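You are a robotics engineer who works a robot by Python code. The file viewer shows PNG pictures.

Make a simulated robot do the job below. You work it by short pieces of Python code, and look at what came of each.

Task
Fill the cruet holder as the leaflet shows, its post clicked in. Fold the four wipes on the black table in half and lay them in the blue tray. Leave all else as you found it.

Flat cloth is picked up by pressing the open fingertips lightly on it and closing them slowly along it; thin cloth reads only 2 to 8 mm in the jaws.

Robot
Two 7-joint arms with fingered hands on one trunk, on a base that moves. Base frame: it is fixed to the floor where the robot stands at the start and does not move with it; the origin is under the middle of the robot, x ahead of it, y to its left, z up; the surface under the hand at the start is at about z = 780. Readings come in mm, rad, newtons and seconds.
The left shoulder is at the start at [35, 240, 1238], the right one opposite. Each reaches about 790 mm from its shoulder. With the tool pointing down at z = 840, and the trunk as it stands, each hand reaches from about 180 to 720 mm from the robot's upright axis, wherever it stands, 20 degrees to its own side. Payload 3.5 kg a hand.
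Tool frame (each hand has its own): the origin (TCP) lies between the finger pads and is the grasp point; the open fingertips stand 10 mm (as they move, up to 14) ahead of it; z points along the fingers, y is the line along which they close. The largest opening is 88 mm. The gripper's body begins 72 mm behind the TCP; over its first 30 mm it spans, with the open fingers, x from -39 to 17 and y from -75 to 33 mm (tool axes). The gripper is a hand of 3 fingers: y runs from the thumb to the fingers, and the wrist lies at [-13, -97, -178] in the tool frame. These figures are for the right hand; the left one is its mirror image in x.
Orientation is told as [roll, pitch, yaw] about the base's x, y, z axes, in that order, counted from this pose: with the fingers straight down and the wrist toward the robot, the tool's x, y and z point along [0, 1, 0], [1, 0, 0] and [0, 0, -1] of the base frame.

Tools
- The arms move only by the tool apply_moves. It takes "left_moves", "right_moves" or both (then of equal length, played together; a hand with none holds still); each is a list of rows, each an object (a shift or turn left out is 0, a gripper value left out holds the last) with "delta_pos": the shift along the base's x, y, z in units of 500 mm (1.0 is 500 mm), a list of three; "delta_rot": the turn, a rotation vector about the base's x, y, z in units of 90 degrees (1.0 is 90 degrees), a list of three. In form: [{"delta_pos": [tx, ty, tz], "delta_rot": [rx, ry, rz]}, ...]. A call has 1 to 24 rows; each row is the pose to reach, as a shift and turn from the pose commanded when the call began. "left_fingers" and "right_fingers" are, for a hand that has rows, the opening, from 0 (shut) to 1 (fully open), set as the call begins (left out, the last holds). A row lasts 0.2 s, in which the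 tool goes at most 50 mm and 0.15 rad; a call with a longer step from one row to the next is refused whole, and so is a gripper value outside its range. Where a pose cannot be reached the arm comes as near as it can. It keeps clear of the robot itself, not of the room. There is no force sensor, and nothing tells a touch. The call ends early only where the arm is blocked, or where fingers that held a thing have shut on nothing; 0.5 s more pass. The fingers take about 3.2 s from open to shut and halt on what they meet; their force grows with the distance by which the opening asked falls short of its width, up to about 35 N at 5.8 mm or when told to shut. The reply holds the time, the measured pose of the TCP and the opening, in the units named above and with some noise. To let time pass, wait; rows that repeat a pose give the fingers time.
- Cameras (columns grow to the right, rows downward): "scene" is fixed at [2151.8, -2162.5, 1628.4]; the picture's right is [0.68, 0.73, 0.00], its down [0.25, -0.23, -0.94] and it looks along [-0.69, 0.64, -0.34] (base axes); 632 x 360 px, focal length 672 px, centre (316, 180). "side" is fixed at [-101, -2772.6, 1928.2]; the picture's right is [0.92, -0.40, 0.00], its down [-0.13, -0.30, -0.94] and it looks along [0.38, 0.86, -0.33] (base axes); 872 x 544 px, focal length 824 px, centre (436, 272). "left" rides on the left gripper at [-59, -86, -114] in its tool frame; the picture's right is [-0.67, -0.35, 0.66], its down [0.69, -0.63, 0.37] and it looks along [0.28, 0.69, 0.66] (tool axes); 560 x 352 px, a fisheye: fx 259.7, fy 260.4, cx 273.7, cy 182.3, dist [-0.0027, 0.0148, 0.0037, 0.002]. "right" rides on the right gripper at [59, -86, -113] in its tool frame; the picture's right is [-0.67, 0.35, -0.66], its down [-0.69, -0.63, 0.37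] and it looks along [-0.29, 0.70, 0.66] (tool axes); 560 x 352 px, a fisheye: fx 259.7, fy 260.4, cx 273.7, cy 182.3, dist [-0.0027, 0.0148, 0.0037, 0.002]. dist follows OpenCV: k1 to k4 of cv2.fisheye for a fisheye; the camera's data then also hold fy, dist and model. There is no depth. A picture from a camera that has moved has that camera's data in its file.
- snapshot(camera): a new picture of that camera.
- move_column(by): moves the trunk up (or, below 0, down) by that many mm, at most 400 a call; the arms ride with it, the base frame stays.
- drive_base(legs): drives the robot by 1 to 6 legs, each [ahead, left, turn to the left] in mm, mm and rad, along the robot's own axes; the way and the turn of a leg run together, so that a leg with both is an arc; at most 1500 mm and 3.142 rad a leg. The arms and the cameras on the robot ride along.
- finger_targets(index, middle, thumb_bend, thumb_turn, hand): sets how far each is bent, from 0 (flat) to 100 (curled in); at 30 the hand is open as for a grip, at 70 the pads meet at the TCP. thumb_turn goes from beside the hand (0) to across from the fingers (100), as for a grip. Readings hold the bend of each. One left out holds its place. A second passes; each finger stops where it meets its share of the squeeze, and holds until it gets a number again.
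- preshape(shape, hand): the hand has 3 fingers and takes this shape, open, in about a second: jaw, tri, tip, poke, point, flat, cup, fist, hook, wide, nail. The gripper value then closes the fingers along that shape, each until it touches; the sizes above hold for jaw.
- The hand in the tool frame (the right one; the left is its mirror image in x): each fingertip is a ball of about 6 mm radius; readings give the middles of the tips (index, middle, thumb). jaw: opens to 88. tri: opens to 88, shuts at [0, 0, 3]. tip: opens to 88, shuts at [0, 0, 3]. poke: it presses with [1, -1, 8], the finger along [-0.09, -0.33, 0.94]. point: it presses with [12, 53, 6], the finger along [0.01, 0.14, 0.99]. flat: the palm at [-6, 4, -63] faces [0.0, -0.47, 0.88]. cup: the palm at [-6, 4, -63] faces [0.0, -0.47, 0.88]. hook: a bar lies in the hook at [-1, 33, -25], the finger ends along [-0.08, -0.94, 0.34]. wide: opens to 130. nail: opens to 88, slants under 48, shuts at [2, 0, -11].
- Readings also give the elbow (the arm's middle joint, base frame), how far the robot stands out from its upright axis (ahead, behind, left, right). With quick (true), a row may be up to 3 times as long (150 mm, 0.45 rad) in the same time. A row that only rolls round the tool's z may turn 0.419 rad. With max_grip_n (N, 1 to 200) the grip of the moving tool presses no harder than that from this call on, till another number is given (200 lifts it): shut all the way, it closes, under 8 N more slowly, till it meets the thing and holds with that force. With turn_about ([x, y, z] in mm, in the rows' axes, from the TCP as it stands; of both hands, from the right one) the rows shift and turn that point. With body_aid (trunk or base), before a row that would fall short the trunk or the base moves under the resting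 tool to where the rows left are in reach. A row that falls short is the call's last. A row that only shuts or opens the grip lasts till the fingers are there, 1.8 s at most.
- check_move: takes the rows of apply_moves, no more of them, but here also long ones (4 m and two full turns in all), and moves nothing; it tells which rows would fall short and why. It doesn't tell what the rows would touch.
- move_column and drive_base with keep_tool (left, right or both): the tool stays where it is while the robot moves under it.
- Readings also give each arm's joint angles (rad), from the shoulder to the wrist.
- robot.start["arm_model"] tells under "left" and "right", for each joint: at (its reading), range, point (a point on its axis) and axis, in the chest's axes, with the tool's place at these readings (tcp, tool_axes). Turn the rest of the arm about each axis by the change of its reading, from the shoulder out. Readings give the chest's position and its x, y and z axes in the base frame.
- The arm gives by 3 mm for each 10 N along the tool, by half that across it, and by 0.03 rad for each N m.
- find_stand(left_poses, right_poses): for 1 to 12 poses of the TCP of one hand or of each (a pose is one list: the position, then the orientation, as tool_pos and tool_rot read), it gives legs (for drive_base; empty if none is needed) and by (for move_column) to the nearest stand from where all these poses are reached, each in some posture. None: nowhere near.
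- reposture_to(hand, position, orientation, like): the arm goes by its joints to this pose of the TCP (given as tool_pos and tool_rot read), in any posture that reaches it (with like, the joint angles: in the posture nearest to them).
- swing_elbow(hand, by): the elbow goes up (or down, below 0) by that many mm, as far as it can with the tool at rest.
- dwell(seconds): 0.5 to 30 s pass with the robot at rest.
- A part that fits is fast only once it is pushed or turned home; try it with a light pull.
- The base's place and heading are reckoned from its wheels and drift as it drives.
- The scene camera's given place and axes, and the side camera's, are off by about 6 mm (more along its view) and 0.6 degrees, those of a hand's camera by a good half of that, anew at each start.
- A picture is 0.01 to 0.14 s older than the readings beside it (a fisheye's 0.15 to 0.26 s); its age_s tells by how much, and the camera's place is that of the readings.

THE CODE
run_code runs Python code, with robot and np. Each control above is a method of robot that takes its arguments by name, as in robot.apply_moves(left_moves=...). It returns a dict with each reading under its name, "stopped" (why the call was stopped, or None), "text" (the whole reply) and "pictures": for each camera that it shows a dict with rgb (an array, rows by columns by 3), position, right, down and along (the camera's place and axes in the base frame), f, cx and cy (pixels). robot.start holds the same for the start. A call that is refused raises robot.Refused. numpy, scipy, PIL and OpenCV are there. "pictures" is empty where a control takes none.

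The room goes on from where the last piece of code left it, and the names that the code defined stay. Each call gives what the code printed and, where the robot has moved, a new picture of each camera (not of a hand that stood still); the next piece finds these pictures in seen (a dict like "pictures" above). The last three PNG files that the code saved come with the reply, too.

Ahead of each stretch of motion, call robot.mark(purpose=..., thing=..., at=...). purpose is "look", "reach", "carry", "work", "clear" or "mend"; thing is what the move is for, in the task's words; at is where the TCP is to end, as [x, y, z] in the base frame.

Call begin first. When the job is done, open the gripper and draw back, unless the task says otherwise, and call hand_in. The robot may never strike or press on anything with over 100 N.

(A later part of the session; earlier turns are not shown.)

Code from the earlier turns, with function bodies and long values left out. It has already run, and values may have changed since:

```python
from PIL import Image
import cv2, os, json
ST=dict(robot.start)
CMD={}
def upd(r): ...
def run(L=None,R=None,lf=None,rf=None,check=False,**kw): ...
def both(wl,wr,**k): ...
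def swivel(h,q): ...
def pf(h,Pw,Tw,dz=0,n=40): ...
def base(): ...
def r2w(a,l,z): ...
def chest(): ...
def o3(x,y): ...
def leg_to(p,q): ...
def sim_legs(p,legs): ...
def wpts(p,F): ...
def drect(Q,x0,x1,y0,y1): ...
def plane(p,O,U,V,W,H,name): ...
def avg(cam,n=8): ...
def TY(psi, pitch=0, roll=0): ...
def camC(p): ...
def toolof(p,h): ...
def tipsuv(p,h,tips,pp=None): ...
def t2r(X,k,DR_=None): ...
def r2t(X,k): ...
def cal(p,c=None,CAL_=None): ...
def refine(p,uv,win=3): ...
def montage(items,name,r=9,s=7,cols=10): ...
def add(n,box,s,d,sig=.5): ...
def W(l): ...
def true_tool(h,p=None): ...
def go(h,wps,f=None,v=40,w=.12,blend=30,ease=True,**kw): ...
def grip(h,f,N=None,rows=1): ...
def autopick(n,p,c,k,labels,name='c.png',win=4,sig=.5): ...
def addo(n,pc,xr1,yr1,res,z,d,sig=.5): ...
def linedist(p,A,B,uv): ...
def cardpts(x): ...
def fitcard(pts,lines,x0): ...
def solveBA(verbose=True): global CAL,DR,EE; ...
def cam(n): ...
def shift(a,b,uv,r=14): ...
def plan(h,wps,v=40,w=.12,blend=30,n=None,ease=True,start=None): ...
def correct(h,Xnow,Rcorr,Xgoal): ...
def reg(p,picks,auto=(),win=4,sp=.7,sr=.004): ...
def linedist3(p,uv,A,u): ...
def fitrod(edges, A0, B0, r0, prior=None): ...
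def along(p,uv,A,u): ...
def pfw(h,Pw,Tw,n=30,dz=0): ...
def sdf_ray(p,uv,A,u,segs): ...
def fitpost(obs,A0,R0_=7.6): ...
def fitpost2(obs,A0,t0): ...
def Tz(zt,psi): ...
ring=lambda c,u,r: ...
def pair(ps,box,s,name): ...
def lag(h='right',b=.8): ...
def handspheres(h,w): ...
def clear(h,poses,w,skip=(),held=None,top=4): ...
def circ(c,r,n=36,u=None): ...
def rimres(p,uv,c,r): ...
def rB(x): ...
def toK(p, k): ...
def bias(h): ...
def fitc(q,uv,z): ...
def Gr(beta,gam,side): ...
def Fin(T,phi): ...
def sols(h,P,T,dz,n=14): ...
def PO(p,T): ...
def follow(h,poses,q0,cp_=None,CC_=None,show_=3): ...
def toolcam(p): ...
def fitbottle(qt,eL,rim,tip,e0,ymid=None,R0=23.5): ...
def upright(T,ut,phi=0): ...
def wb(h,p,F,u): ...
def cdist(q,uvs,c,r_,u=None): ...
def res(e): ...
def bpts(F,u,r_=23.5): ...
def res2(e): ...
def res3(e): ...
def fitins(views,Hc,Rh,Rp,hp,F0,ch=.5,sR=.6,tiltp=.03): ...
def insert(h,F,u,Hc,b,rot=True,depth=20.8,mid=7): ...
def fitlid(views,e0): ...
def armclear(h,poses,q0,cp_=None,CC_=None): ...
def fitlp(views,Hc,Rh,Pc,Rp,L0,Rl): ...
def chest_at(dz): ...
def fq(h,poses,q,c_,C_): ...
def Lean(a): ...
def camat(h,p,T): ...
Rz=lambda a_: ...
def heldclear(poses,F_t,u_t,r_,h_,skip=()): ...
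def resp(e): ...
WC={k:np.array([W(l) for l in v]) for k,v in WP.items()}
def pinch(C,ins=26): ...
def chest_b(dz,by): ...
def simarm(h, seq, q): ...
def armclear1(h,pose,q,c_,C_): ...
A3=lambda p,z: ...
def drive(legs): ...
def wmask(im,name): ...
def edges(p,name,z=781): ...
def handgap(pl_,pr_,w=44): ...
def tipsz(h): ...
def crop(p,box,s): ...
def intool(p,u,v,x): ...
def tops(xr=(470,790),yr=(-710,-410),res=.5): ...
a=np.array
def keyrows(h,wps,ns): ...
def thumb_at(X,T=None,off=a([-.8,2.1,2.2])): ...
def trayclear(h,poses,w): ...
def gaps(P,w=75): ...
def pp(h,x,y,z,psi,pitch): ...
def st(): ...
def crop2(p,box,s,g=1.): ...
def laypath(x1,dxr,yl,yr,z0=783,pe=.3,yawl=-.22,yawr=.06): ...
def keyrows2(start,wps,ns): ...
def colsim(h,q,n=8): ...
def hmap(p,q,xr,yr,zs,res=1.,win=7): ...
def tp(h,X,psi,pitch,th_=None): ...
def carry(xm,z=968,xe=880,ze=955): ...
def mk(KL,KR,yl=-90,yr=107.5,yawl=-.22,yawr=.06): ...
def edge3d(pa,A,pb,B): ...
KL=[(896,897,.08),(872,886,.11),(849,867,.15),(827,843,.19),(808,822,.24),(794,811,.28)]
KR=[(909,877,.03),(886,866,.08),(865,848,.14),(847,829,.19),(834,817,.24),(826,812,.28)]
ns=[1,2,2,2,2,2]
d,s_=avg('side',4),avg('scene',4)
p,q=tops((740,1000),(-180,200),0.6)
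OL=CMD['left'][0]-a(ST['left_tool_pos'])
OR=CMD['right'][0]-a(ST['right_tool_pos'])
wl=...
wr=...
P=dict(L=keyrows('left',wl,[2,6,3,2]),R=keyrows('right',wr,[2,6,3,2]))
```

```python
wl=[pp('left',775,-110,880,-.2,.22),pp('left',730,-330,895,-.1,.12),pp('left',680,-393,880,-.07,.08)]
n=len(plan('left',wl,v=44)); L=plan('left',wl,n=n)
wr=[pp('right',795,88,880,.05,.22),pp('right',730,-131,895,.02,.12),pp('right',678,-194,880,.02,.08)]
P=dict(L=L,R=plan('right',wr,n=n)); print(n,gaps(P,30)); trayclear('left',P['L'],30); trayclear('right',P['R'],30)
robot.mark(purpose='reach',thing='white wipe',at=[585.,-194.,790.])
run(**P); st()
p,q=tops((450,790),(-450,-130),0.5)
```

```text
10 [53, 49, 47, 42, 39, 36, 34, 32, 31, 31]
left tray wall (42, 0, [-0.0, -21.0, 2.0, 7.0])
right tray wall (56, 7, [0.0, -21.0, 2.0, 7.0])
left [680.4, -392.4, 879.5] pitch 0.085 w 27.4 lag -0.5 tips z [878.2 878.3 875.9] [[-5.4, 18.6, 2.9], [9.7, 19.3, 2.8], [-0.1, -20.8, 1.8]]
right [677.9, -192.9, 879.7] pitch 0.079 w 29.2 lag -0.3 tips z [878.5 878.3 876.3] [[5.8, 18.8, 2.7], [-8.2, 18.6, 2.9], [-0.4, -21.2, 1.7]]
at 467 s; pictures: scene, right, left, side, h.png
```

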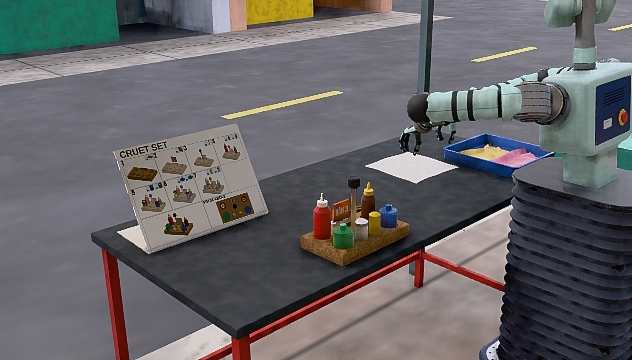

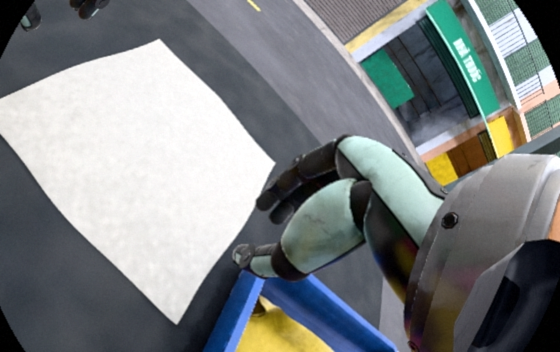

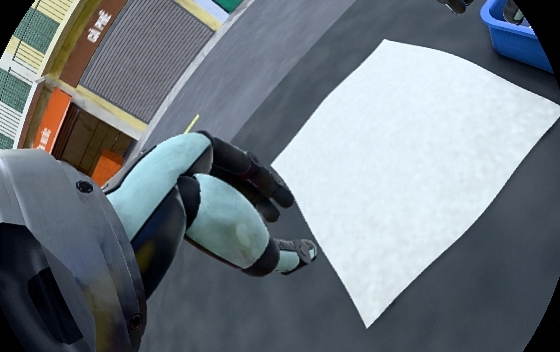

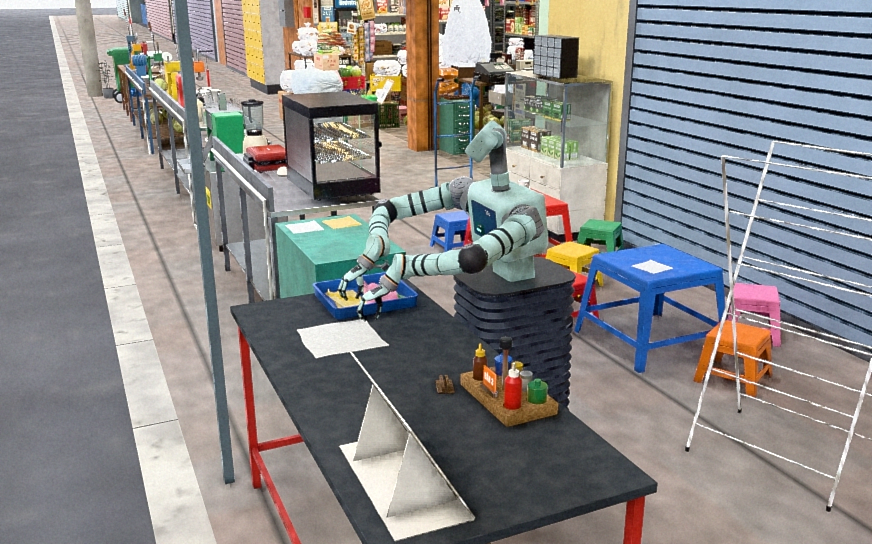

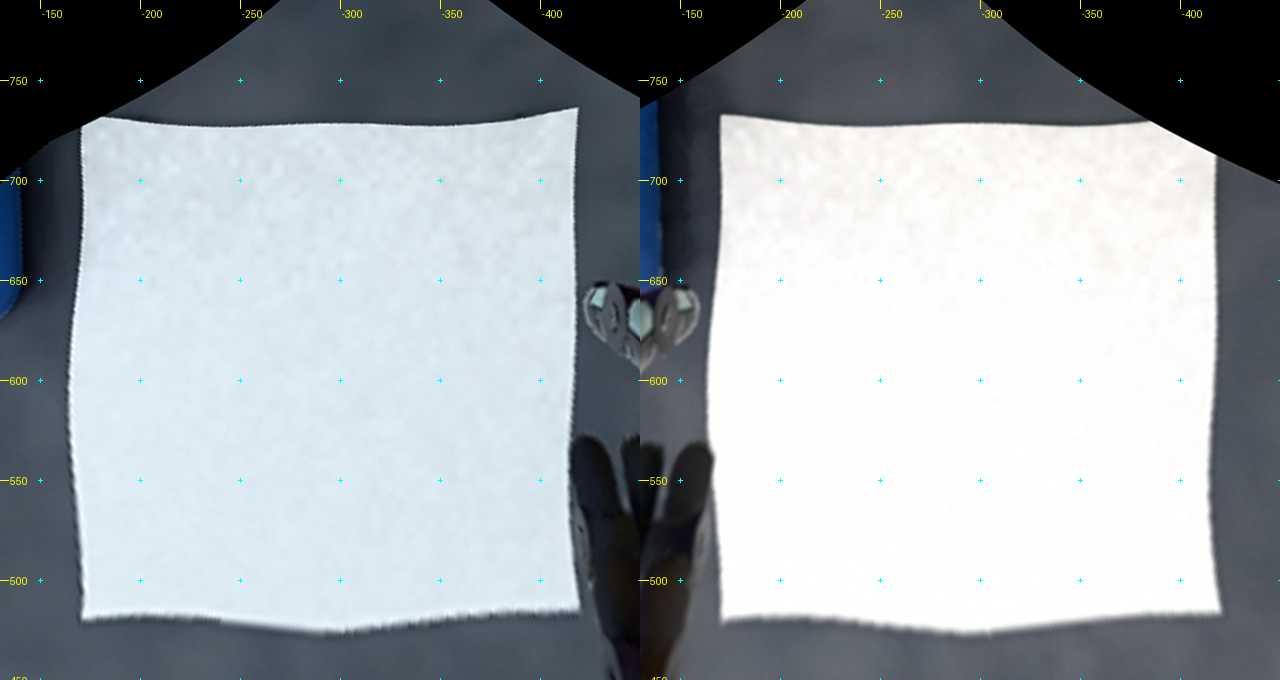

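```python
wl=[pp('left',610,-395,830,-.07,.05),pp('left',589,-395,802,-.07,.035)]; wr=[pp('right',607,-190,830,.02,.04),pp('right',585,-190,802,.02,.02)]
P=both(wl,wr,v=40); print(len(P['L']),gaps(P,50)); trayclear('right',P['R'],80)
robot.mark(purpose='reach',thing='white wipe',at=[585.,-190.,790.])
run(**P,lf=.16,rf=.16)
upd(robot.finger_targets(index=69,middle=69,thumb_bend=31,hand='left')); upd(robot.finger_targets(index=69,middle=69,thumb_bend=31,hand='right')); st(); print(ST['left_bend'],ST['right_bend'])
print(tipsz('left').round(1),tipsz('right').round(1))
OL=CMD['left'][0]-a(ST['left_tool_pos']); OR=CMD['right'][0]-a(ST['right_tool_pos']); print(OL,OR)
```

```text
5 [32, 35, 36, 36, 36]
right tray wall (27, 4, [0.0, -45.0, -30.0, 11.0])
left [588.3, -394.5, 801.2] pitch 0.042 w 42.3 lag -0.8 tips z [797.3 798.3 797.9] [[-4.7, 6.9, 4.2], [9.8, 6.9, 3.2], [5.6, -48.8, 1.3]]
right [585.4, -189.4, 801.3] pitch 0.019 w 41.4 lag -0.7 tips z [798.6 797.9 798.9] [[5.3, 7.0, 2.8], [-9.2, 7.4, 3.5], [-6.0, -49.3, 1.5]]
[68.0, 69.0, 34.0, 100.0] [69.0, 69.0, 35.0, 100.0]
[[ 581.4 -389.5  797.3]
 [ 580.9 -404.   798.3]
 [ 636.8 -402.   797.9]] [[ 578.6 -195.1  798.6]
 [ 577.5 -180.6  797.9]
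 [ 634.3 -180.8  798.9]]
[ 1.68  0.51 -0.72] [-0.39  0.7   1.08]
at 471 s; pictures: scene, right, left, side
```

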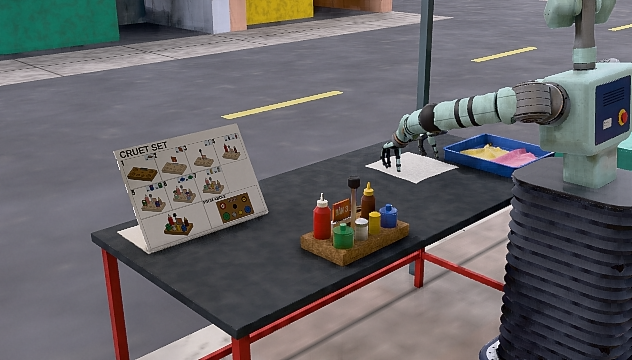

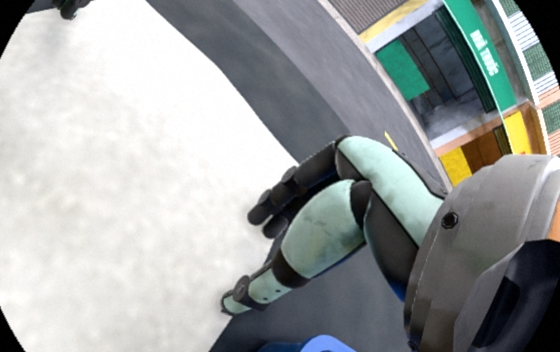

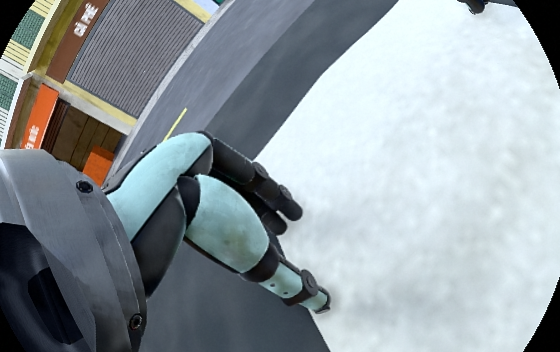

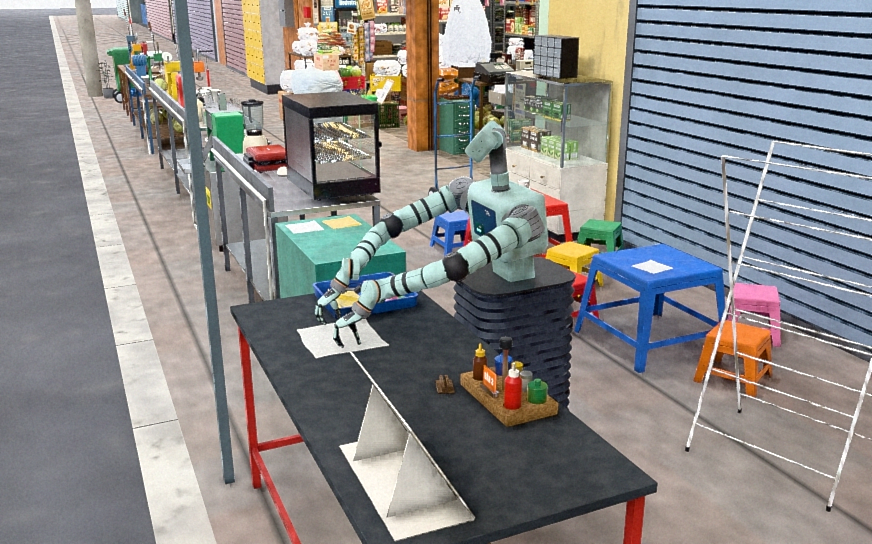

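```python
wl=[pp('left',588.5,-394.5,788.0,-.07,.033)]; wr=[pp('right',585.4,-190.5,787.5,.02,.02)]
P=dict(L=keyrows('left',wl,[3]),R=keyrows('right',wr,[3]))
run(**P); st()
```

```text
left [589.3, -394.1, 790.2] pitch 0.044 w 42.6 lag 2.2 tips z [786.8 787.3 786.7] [[-5.8, 7.9, 3.8], [9.8, 6.9, 3.2], [6.2, -48.0, 1.4]]
right [585.5, -190.0, 790.1] pitch 0.023 w 41.4 lag 2.6 tips z [787.5 786.8 787.5] [[5.3, 7.0, 2.8], [-9.2, 7.4, 3.5], [-6.0, -49.3, 1.5]]
at 472 s; pictures: scene, right, left, side
```

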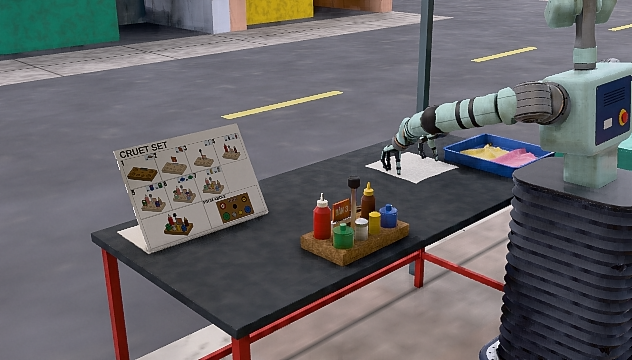

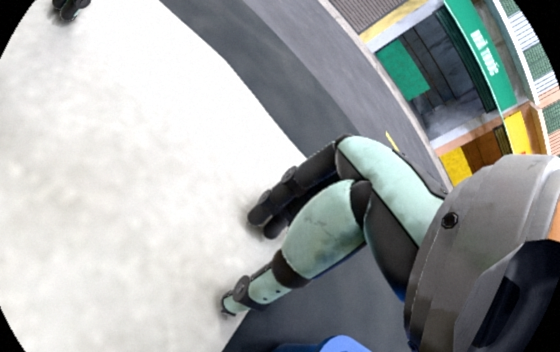

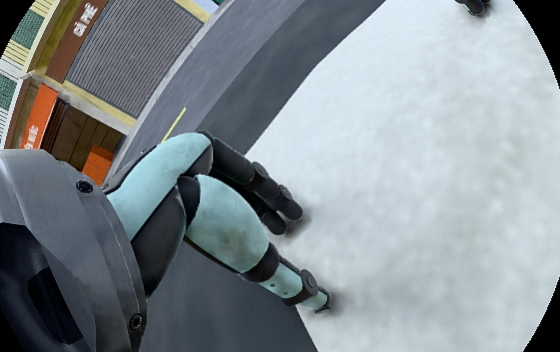

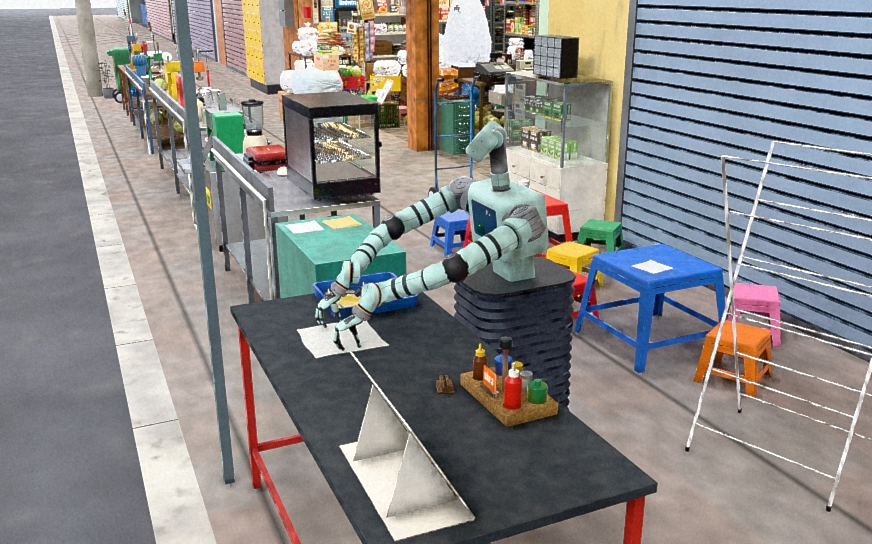

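```python
robot.mark(purpose='work',thing='white wipe',at=[585.,-190.,790.])
upd(robot.finger_targets(thumb_bend=54,hand='left')); upd(robot.finger_targets(thumb_bend=54,hand='right')); st(); print(ST['left_bend'],ST['right_bend'])
p,q=tops((450,790),(-450,-130),0.5)
Image.fromarray(np.concatenate([crop2(p,(170,110,400,340),3,2.),crop2(q,(150,110,380,340),3,2.)],1)).save('raw.png')
```

```text
left [590.5, -394.5, 790.3] pitch 0.035 w 24.4 lag 2.3 tips z [786.9 787.3 787.1] [[-5.6, 7.5, 3.7], [9.8, 6.9, 3.2], [2.5, -30.7, 2.1]]
right [587.0, -190.0, 790.4] pitch 0.017 w 23.7 lag 2.9 tips z [787.2 787.  788. ] [[5.2, 7.2, 3.3], [-9.2, 7.4, 3.5], [-2.1, -31.6, 1.9]]
[68.0, 69.0, 60.0, 100.0] [68.0, 69.0, 51.0, 100.0]
at 474 s; pictures: scene, right, left, side, h.png, raw.png
```

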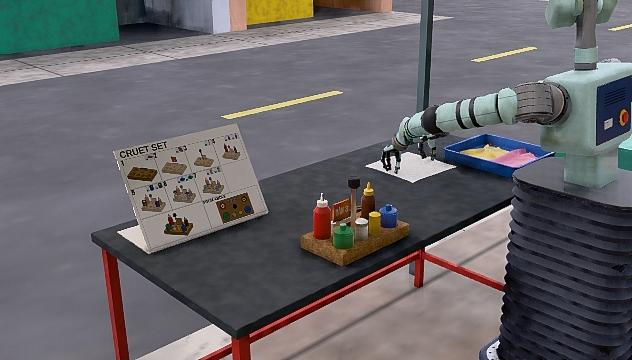

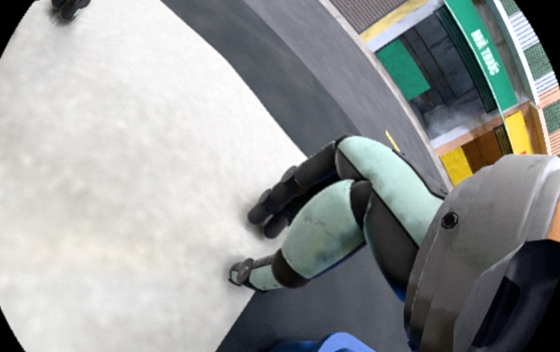

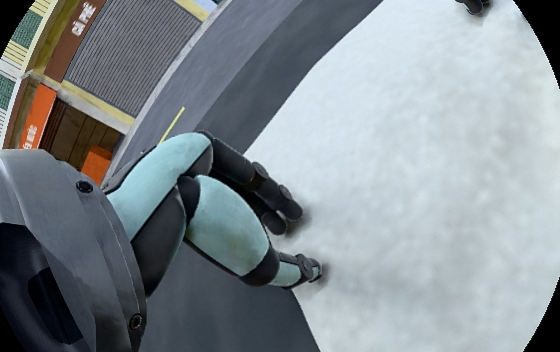

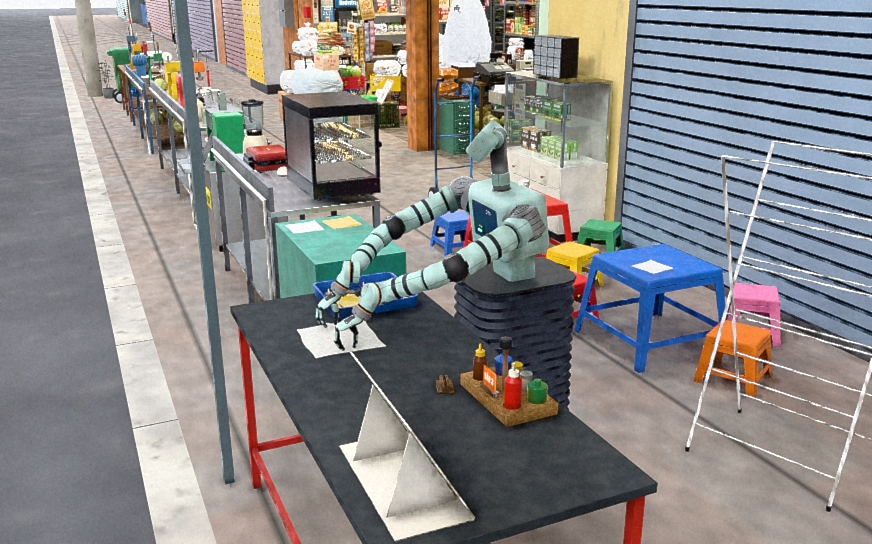

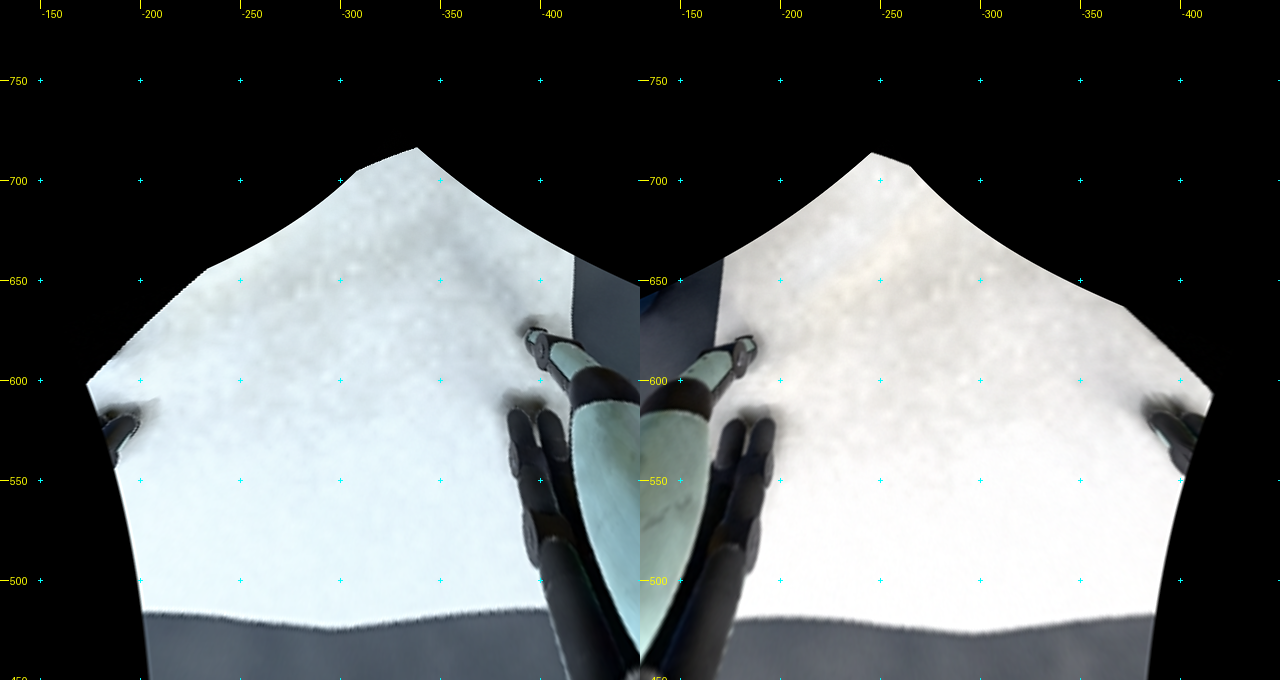

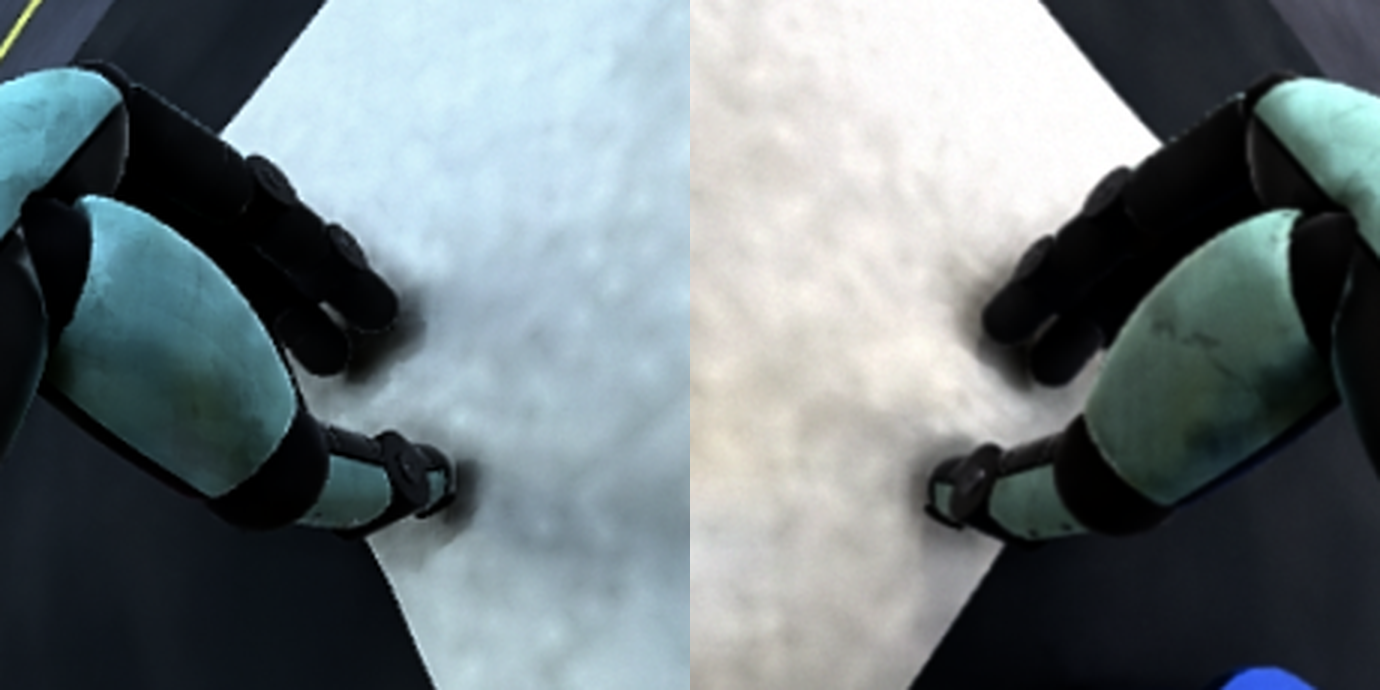

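```python
d,s_=avg('side',6),avg('scene',6)
Image.fromarray(np.concatenate([crop2(d,(290,300,400,370),8,1.5),crop2(s_,(355,130,465,200),8,1.5)],0)).save('ds.png')
p,q=avg('left',8),avg('right',8)
def st_(p,lo=170,hi=255,s=2):
    g=cv2.GaussianBlur(p['rgb'].astype(np.float32),(0,0),1.2); g=np.clip((g-lo)/(hi-lo),0,1)
    return np.array(Image.fromarray((g*255).astype(np.uint8)).resize((560*s,352*s),Image.LANCZOS))
Image.fromarray(np.concatenate([st_(p),st_(q)],0)).save('raw.png')
```

```text
at 474 s; pictures: ds.png, raw.png
```

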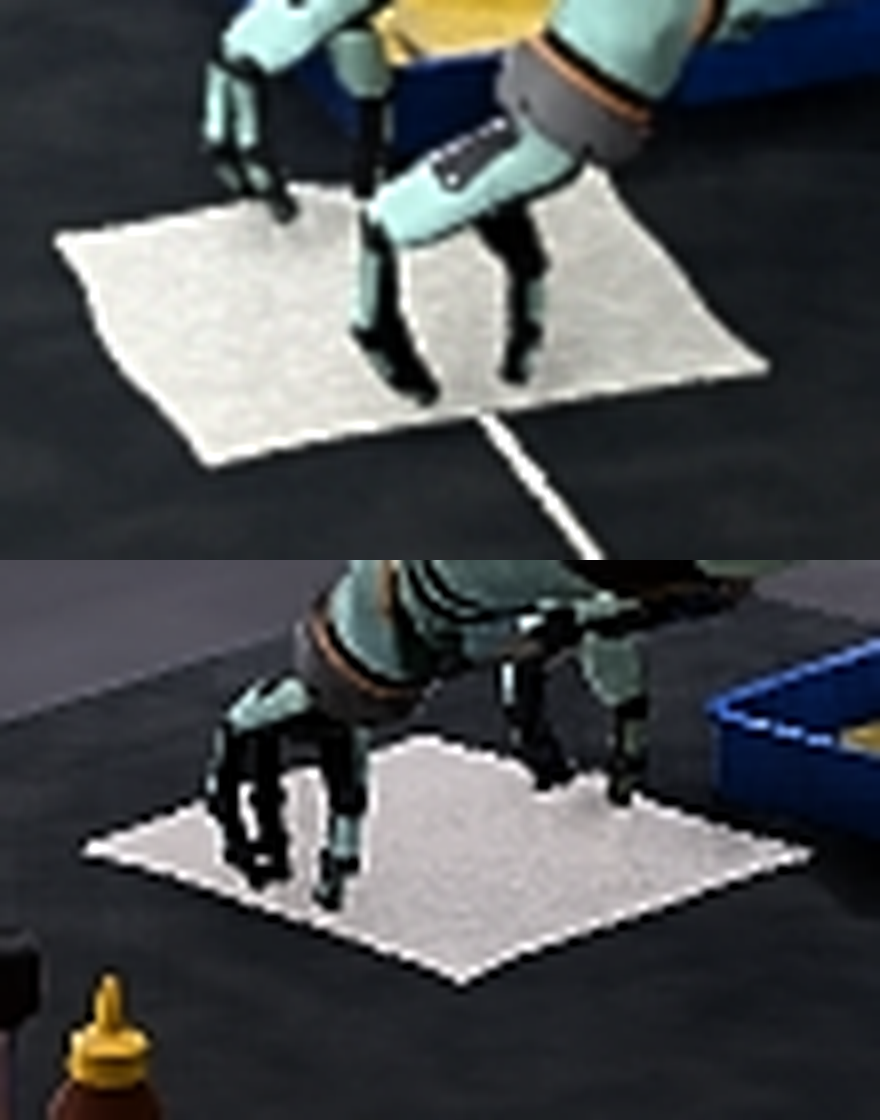

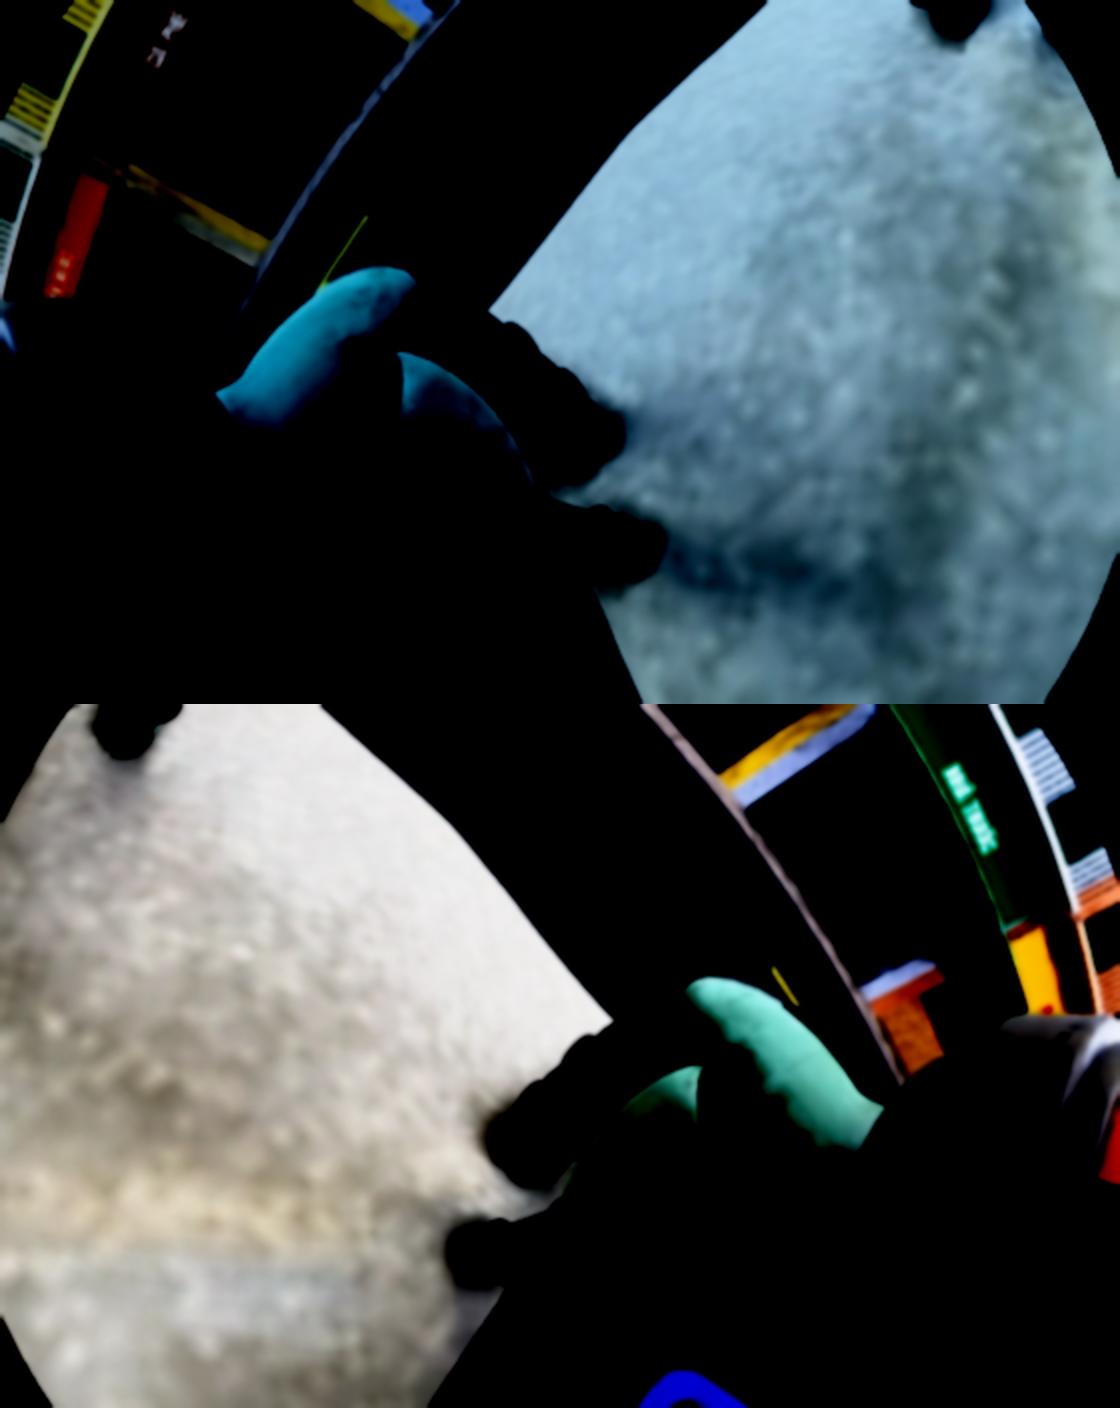

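```python
upd(robot.finger_targets(thumb_bend=76,hand='left')); upd(robot.finger_targets(thumb_bend=76,hand='right')); st(); print(ST['left_bend'],ST['right_bend'])
p,q,d,s_=avg('left',4),avg('right',4),avg('side',4),avg('scene',4)
Image.fromarray(np.concatenate([crop2(d,(290,300,400,370),8,1.5),crop2(s_,(355,130,465,200),8,1.5)],0)).save('ds.png')
Image.fromarray(np.concatenate([crop2(p,(170,110,400,340),3,1.3),crop2(q,(150,110,380,340),3,1.3)],1)).save('raw.png')
```

```text
left [589.8, -394.3, 789.9] pitch 0.042 w 0.0 lag 1.9 tips z [786.5 787.  790.2] [[-5.6, 7.5, 3.7], [9.8, 6.9, 3.2], [-0.5, -1.1, -0.3]]
right [586.5, -190.8, 790.3] pitch 0.019 w 0.0 lag 2.8 tips z [786.9 788.3 788.1] [[5.0, 6.7, 3.5], [-8.6, 8.0, 2.1], [1.5, -5.0, 2.1]]
[69.0, 69.0, 73.0, 100.0] [68.0, 68.0, 71.0, 100.0]
at 475 s; pictures: scene, right, left, side, ds.png, raw.png
```

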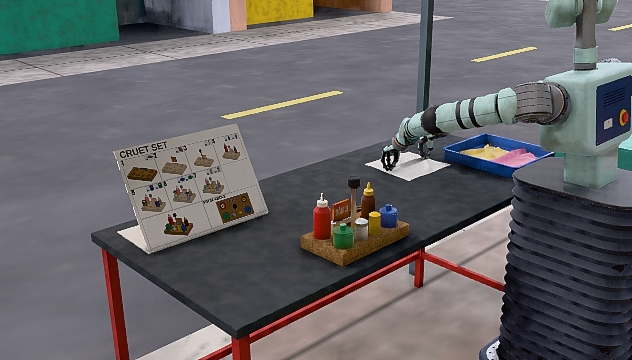

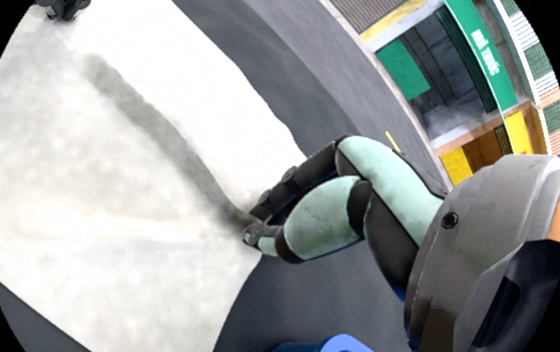

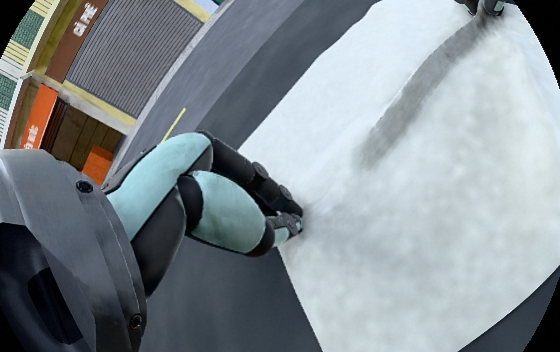

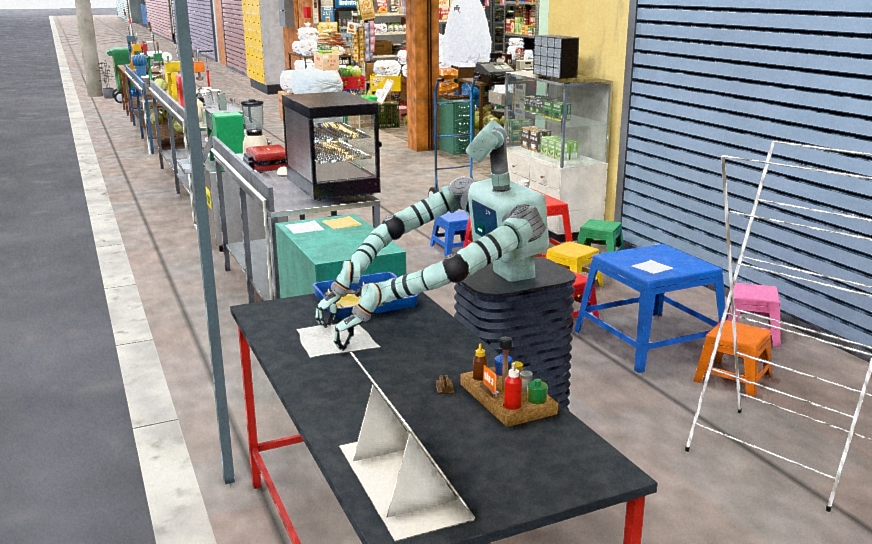

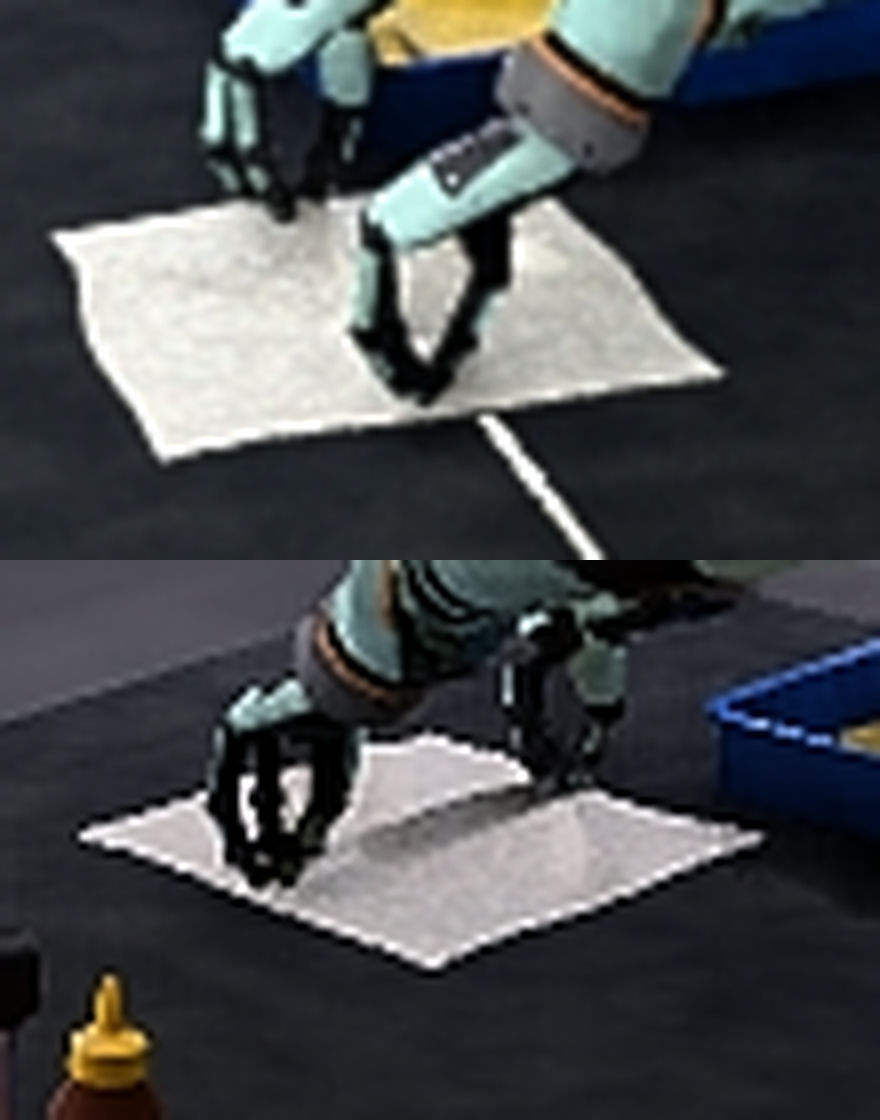

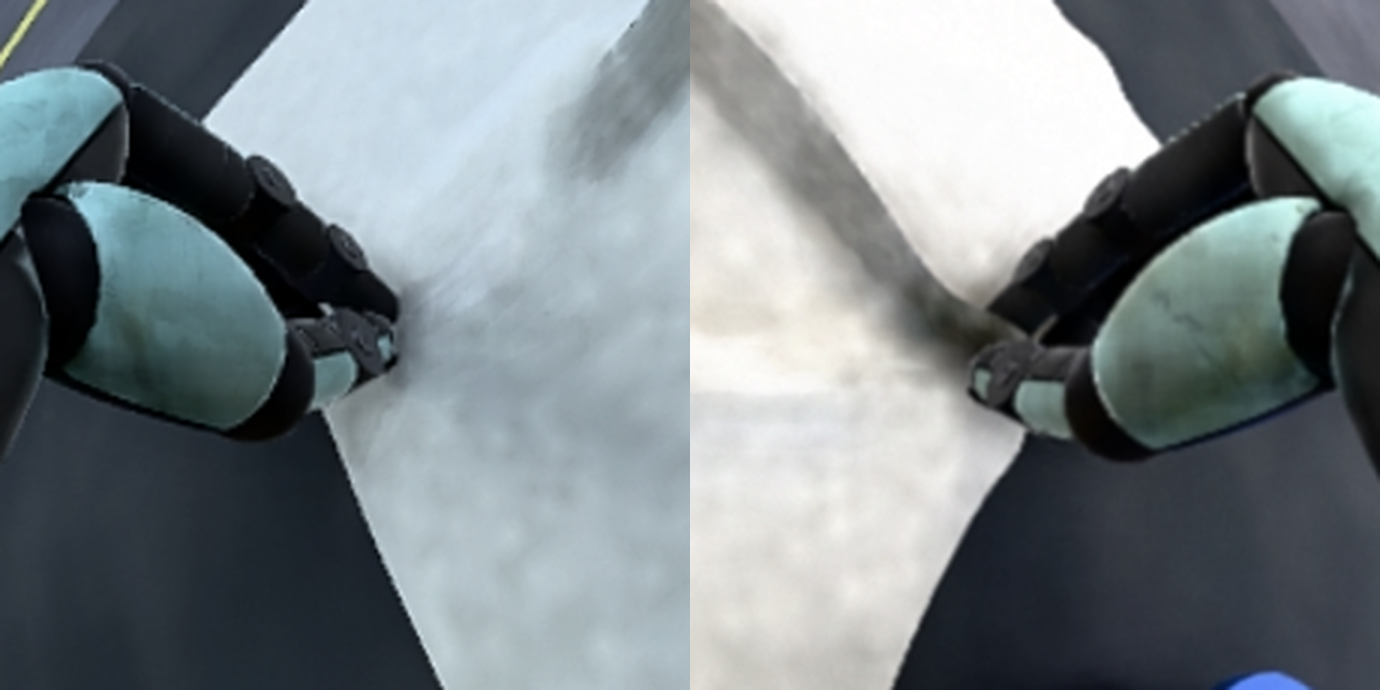

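```python
L=keyrows('left',[pp('left',580,-394.5,803,-.07,.03)],[2])
robot.mark(purpose='mend',thing='white wipe',at=[float(v) for v in L[-1][0]])
run(L=L); upd(robot.finger_targets(thumb_bend=31,hand='left')); st()
p,q=tops((430,770),(-450,-130),0.5)
d,s_=avg('side',4),avg('scene',4)
Image.fromarray(np.concatenate([crop2(d,(290,300,400,370),8,1.5),crop2(s_,(355,130,465,200),8,1.5)],0)).save('ds.png')
```

```text
left [581.1, -394.0, 803.6] pitch 0.04 w 41.4 lag 0.6 tips z [800.  800.7 801.3] [[-5.1, 8.1, 3.9], [9.8, 6.9, 3.2], [6.7, -47.9, 0.4]]
right [586.2, -190.8, 790.3] pitch 0.021 w 0.0 lag 2.8 tips z [787.  788.4 788.1] [[5.0, 6.7, 3.5], [-8.6, 8.0, 2.1], [1.5, -5.0, 2.1]]
at 477 s; pictures: scene, left, side, h.png, ds.png
```

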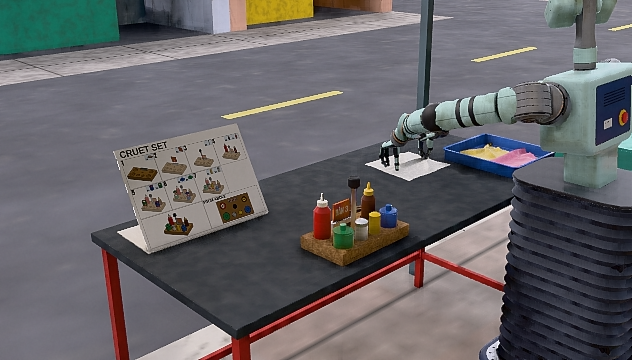

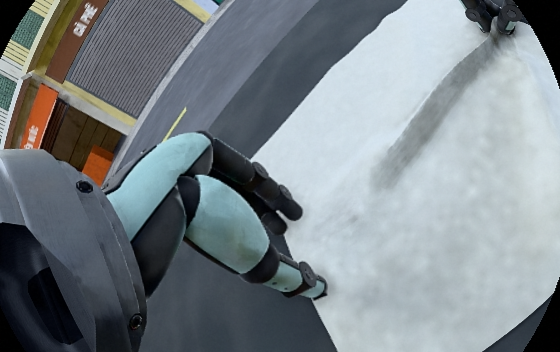

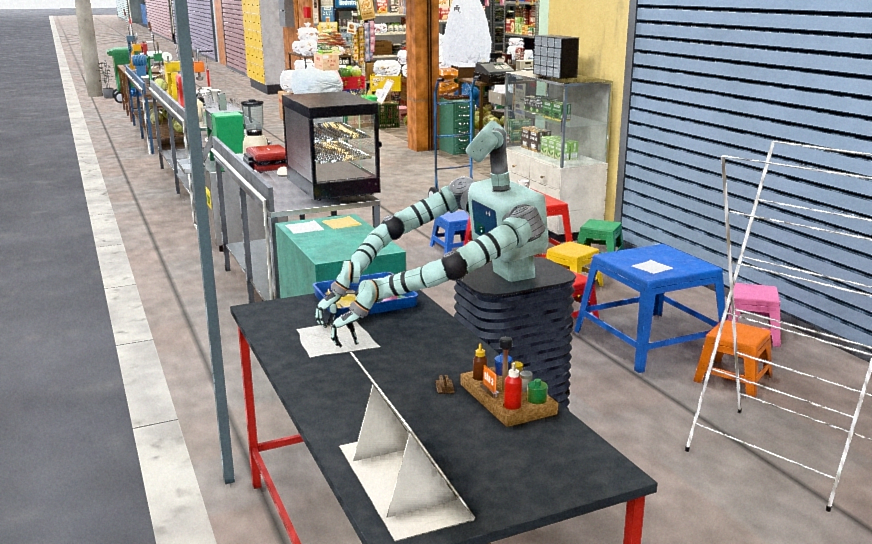

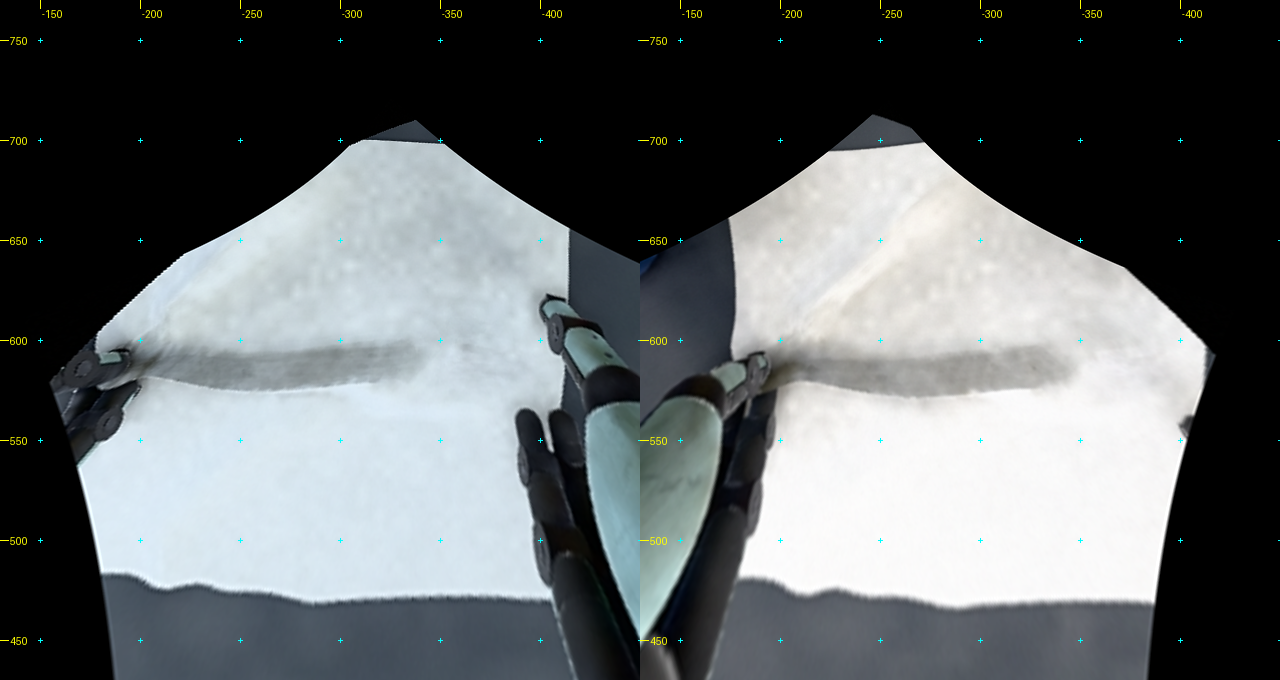

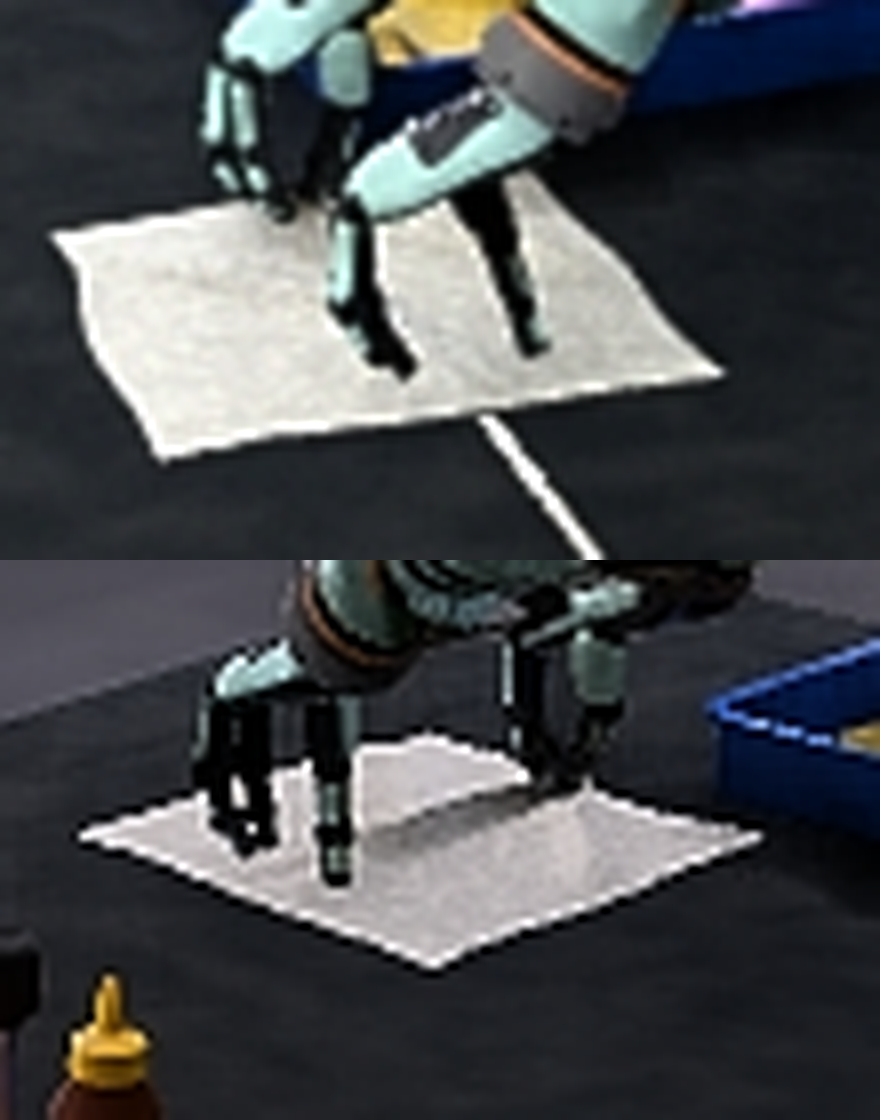

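```python
OL=CMD['left'][0]-a(ST['left_tool_pos']); print(OL)
fL=a([2.3,7.5,3.6])
wl=[tp('left',(552,-393,796),-.07,-.02,fL),tp('left',(552,-393,785.6),-.07,-.02,fL),tp('left',(576,-392.5,785.6),-.07,-.02,fL)]
wr=[pp('right',586,-191,797,.02,.02),pp('right',586,-191,803,.02,.02),pp('right',586,-191,803,.02,.02)]
P=dict(L=keyrows('left',wl,[2,2,5]),R=keyrows('right',wr,[2,2,5])); print(gaps(P,50))
cp,CC=chest(); follow('left',P['L'],ST['left_joint angles'],show_=1); print(ST['left_joint angles'])
r=run(**P,check=True)
```

```text
[ 0.58  0.01 -1.32]
[35, 37, 37, 38, 36, 35, 33, 33, 32]
0 [ 1.36  0.38 -1.41  0.7   1.23 -0.82  1.03] 0.2 0.0 dq 0.2 sw 95 [ 912. -527. 1076.]
1 [ 1.38  0.26 -1.36  0.44  1.36 -0.79  0.79] 0.2 0.0 dq 0.26 sw 92 [ 912. -489. 1072.]
2 [ 1.37  0.23 -1.35  0.38  1.37 -0.77  0.75] 0.2 0.0 dq 0.06 sw 92 [ 914. -481. 1069.]
3 [ 1.37  0.18 -1.33  0.29  1.4  -0.74  0.67] 0.2 0.0 dq 0.09 sw 90 [ 916. -469. 1066.]
4 [ 1.36  0.26 -1.37  0.45  1.34 -0.77  0.81] 0.2 0.0 dq 0.15 sw 93 [ 914. -491. 1067.]
5 [ 1.35  0.3  -1.4   0.55  1.3  -0.79  0.9 ] 0.1 0.0 dq 0.1 sw 94 [ 913. -505. 1068.]
6 [ 1.35  0.34 -1.41  0.63  1.27 -0.8   0.97] 0.0 0.0 dq 0.08 sw 95 [ 913. -516. 1070.]
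7 [ 1.35  0.37 -1.42  0.69  1.25 -0.82  1.02] 0.2 0.001 dq 0.06 sw 96 [ 913. -525. 1071.]
8 [ 1.34  0.4  -1.43  0.75  1.23 -0.83  1.07] 0.1 0.0 dq 0.06 sw 96 [ 913. -532. 1072.]
[1.342, 0.475, -1.426, 0.894, 1.11, -0.845, 1.197]
every row is in reach
left fingertips at the last pose, as now bent (base frame): [[576.0, -386.0, 785.0], [576.0, -400.0, 786.0], [631.0, -399.0, 789.0]]
right fingertips at the last pose, as now bent (base frame): [[579.0, -196.0, 799.0], [578.0, -182.0, 800.0], [591.0, -192.0, 801.0]]
at 477 s; pictures: scene, side
```

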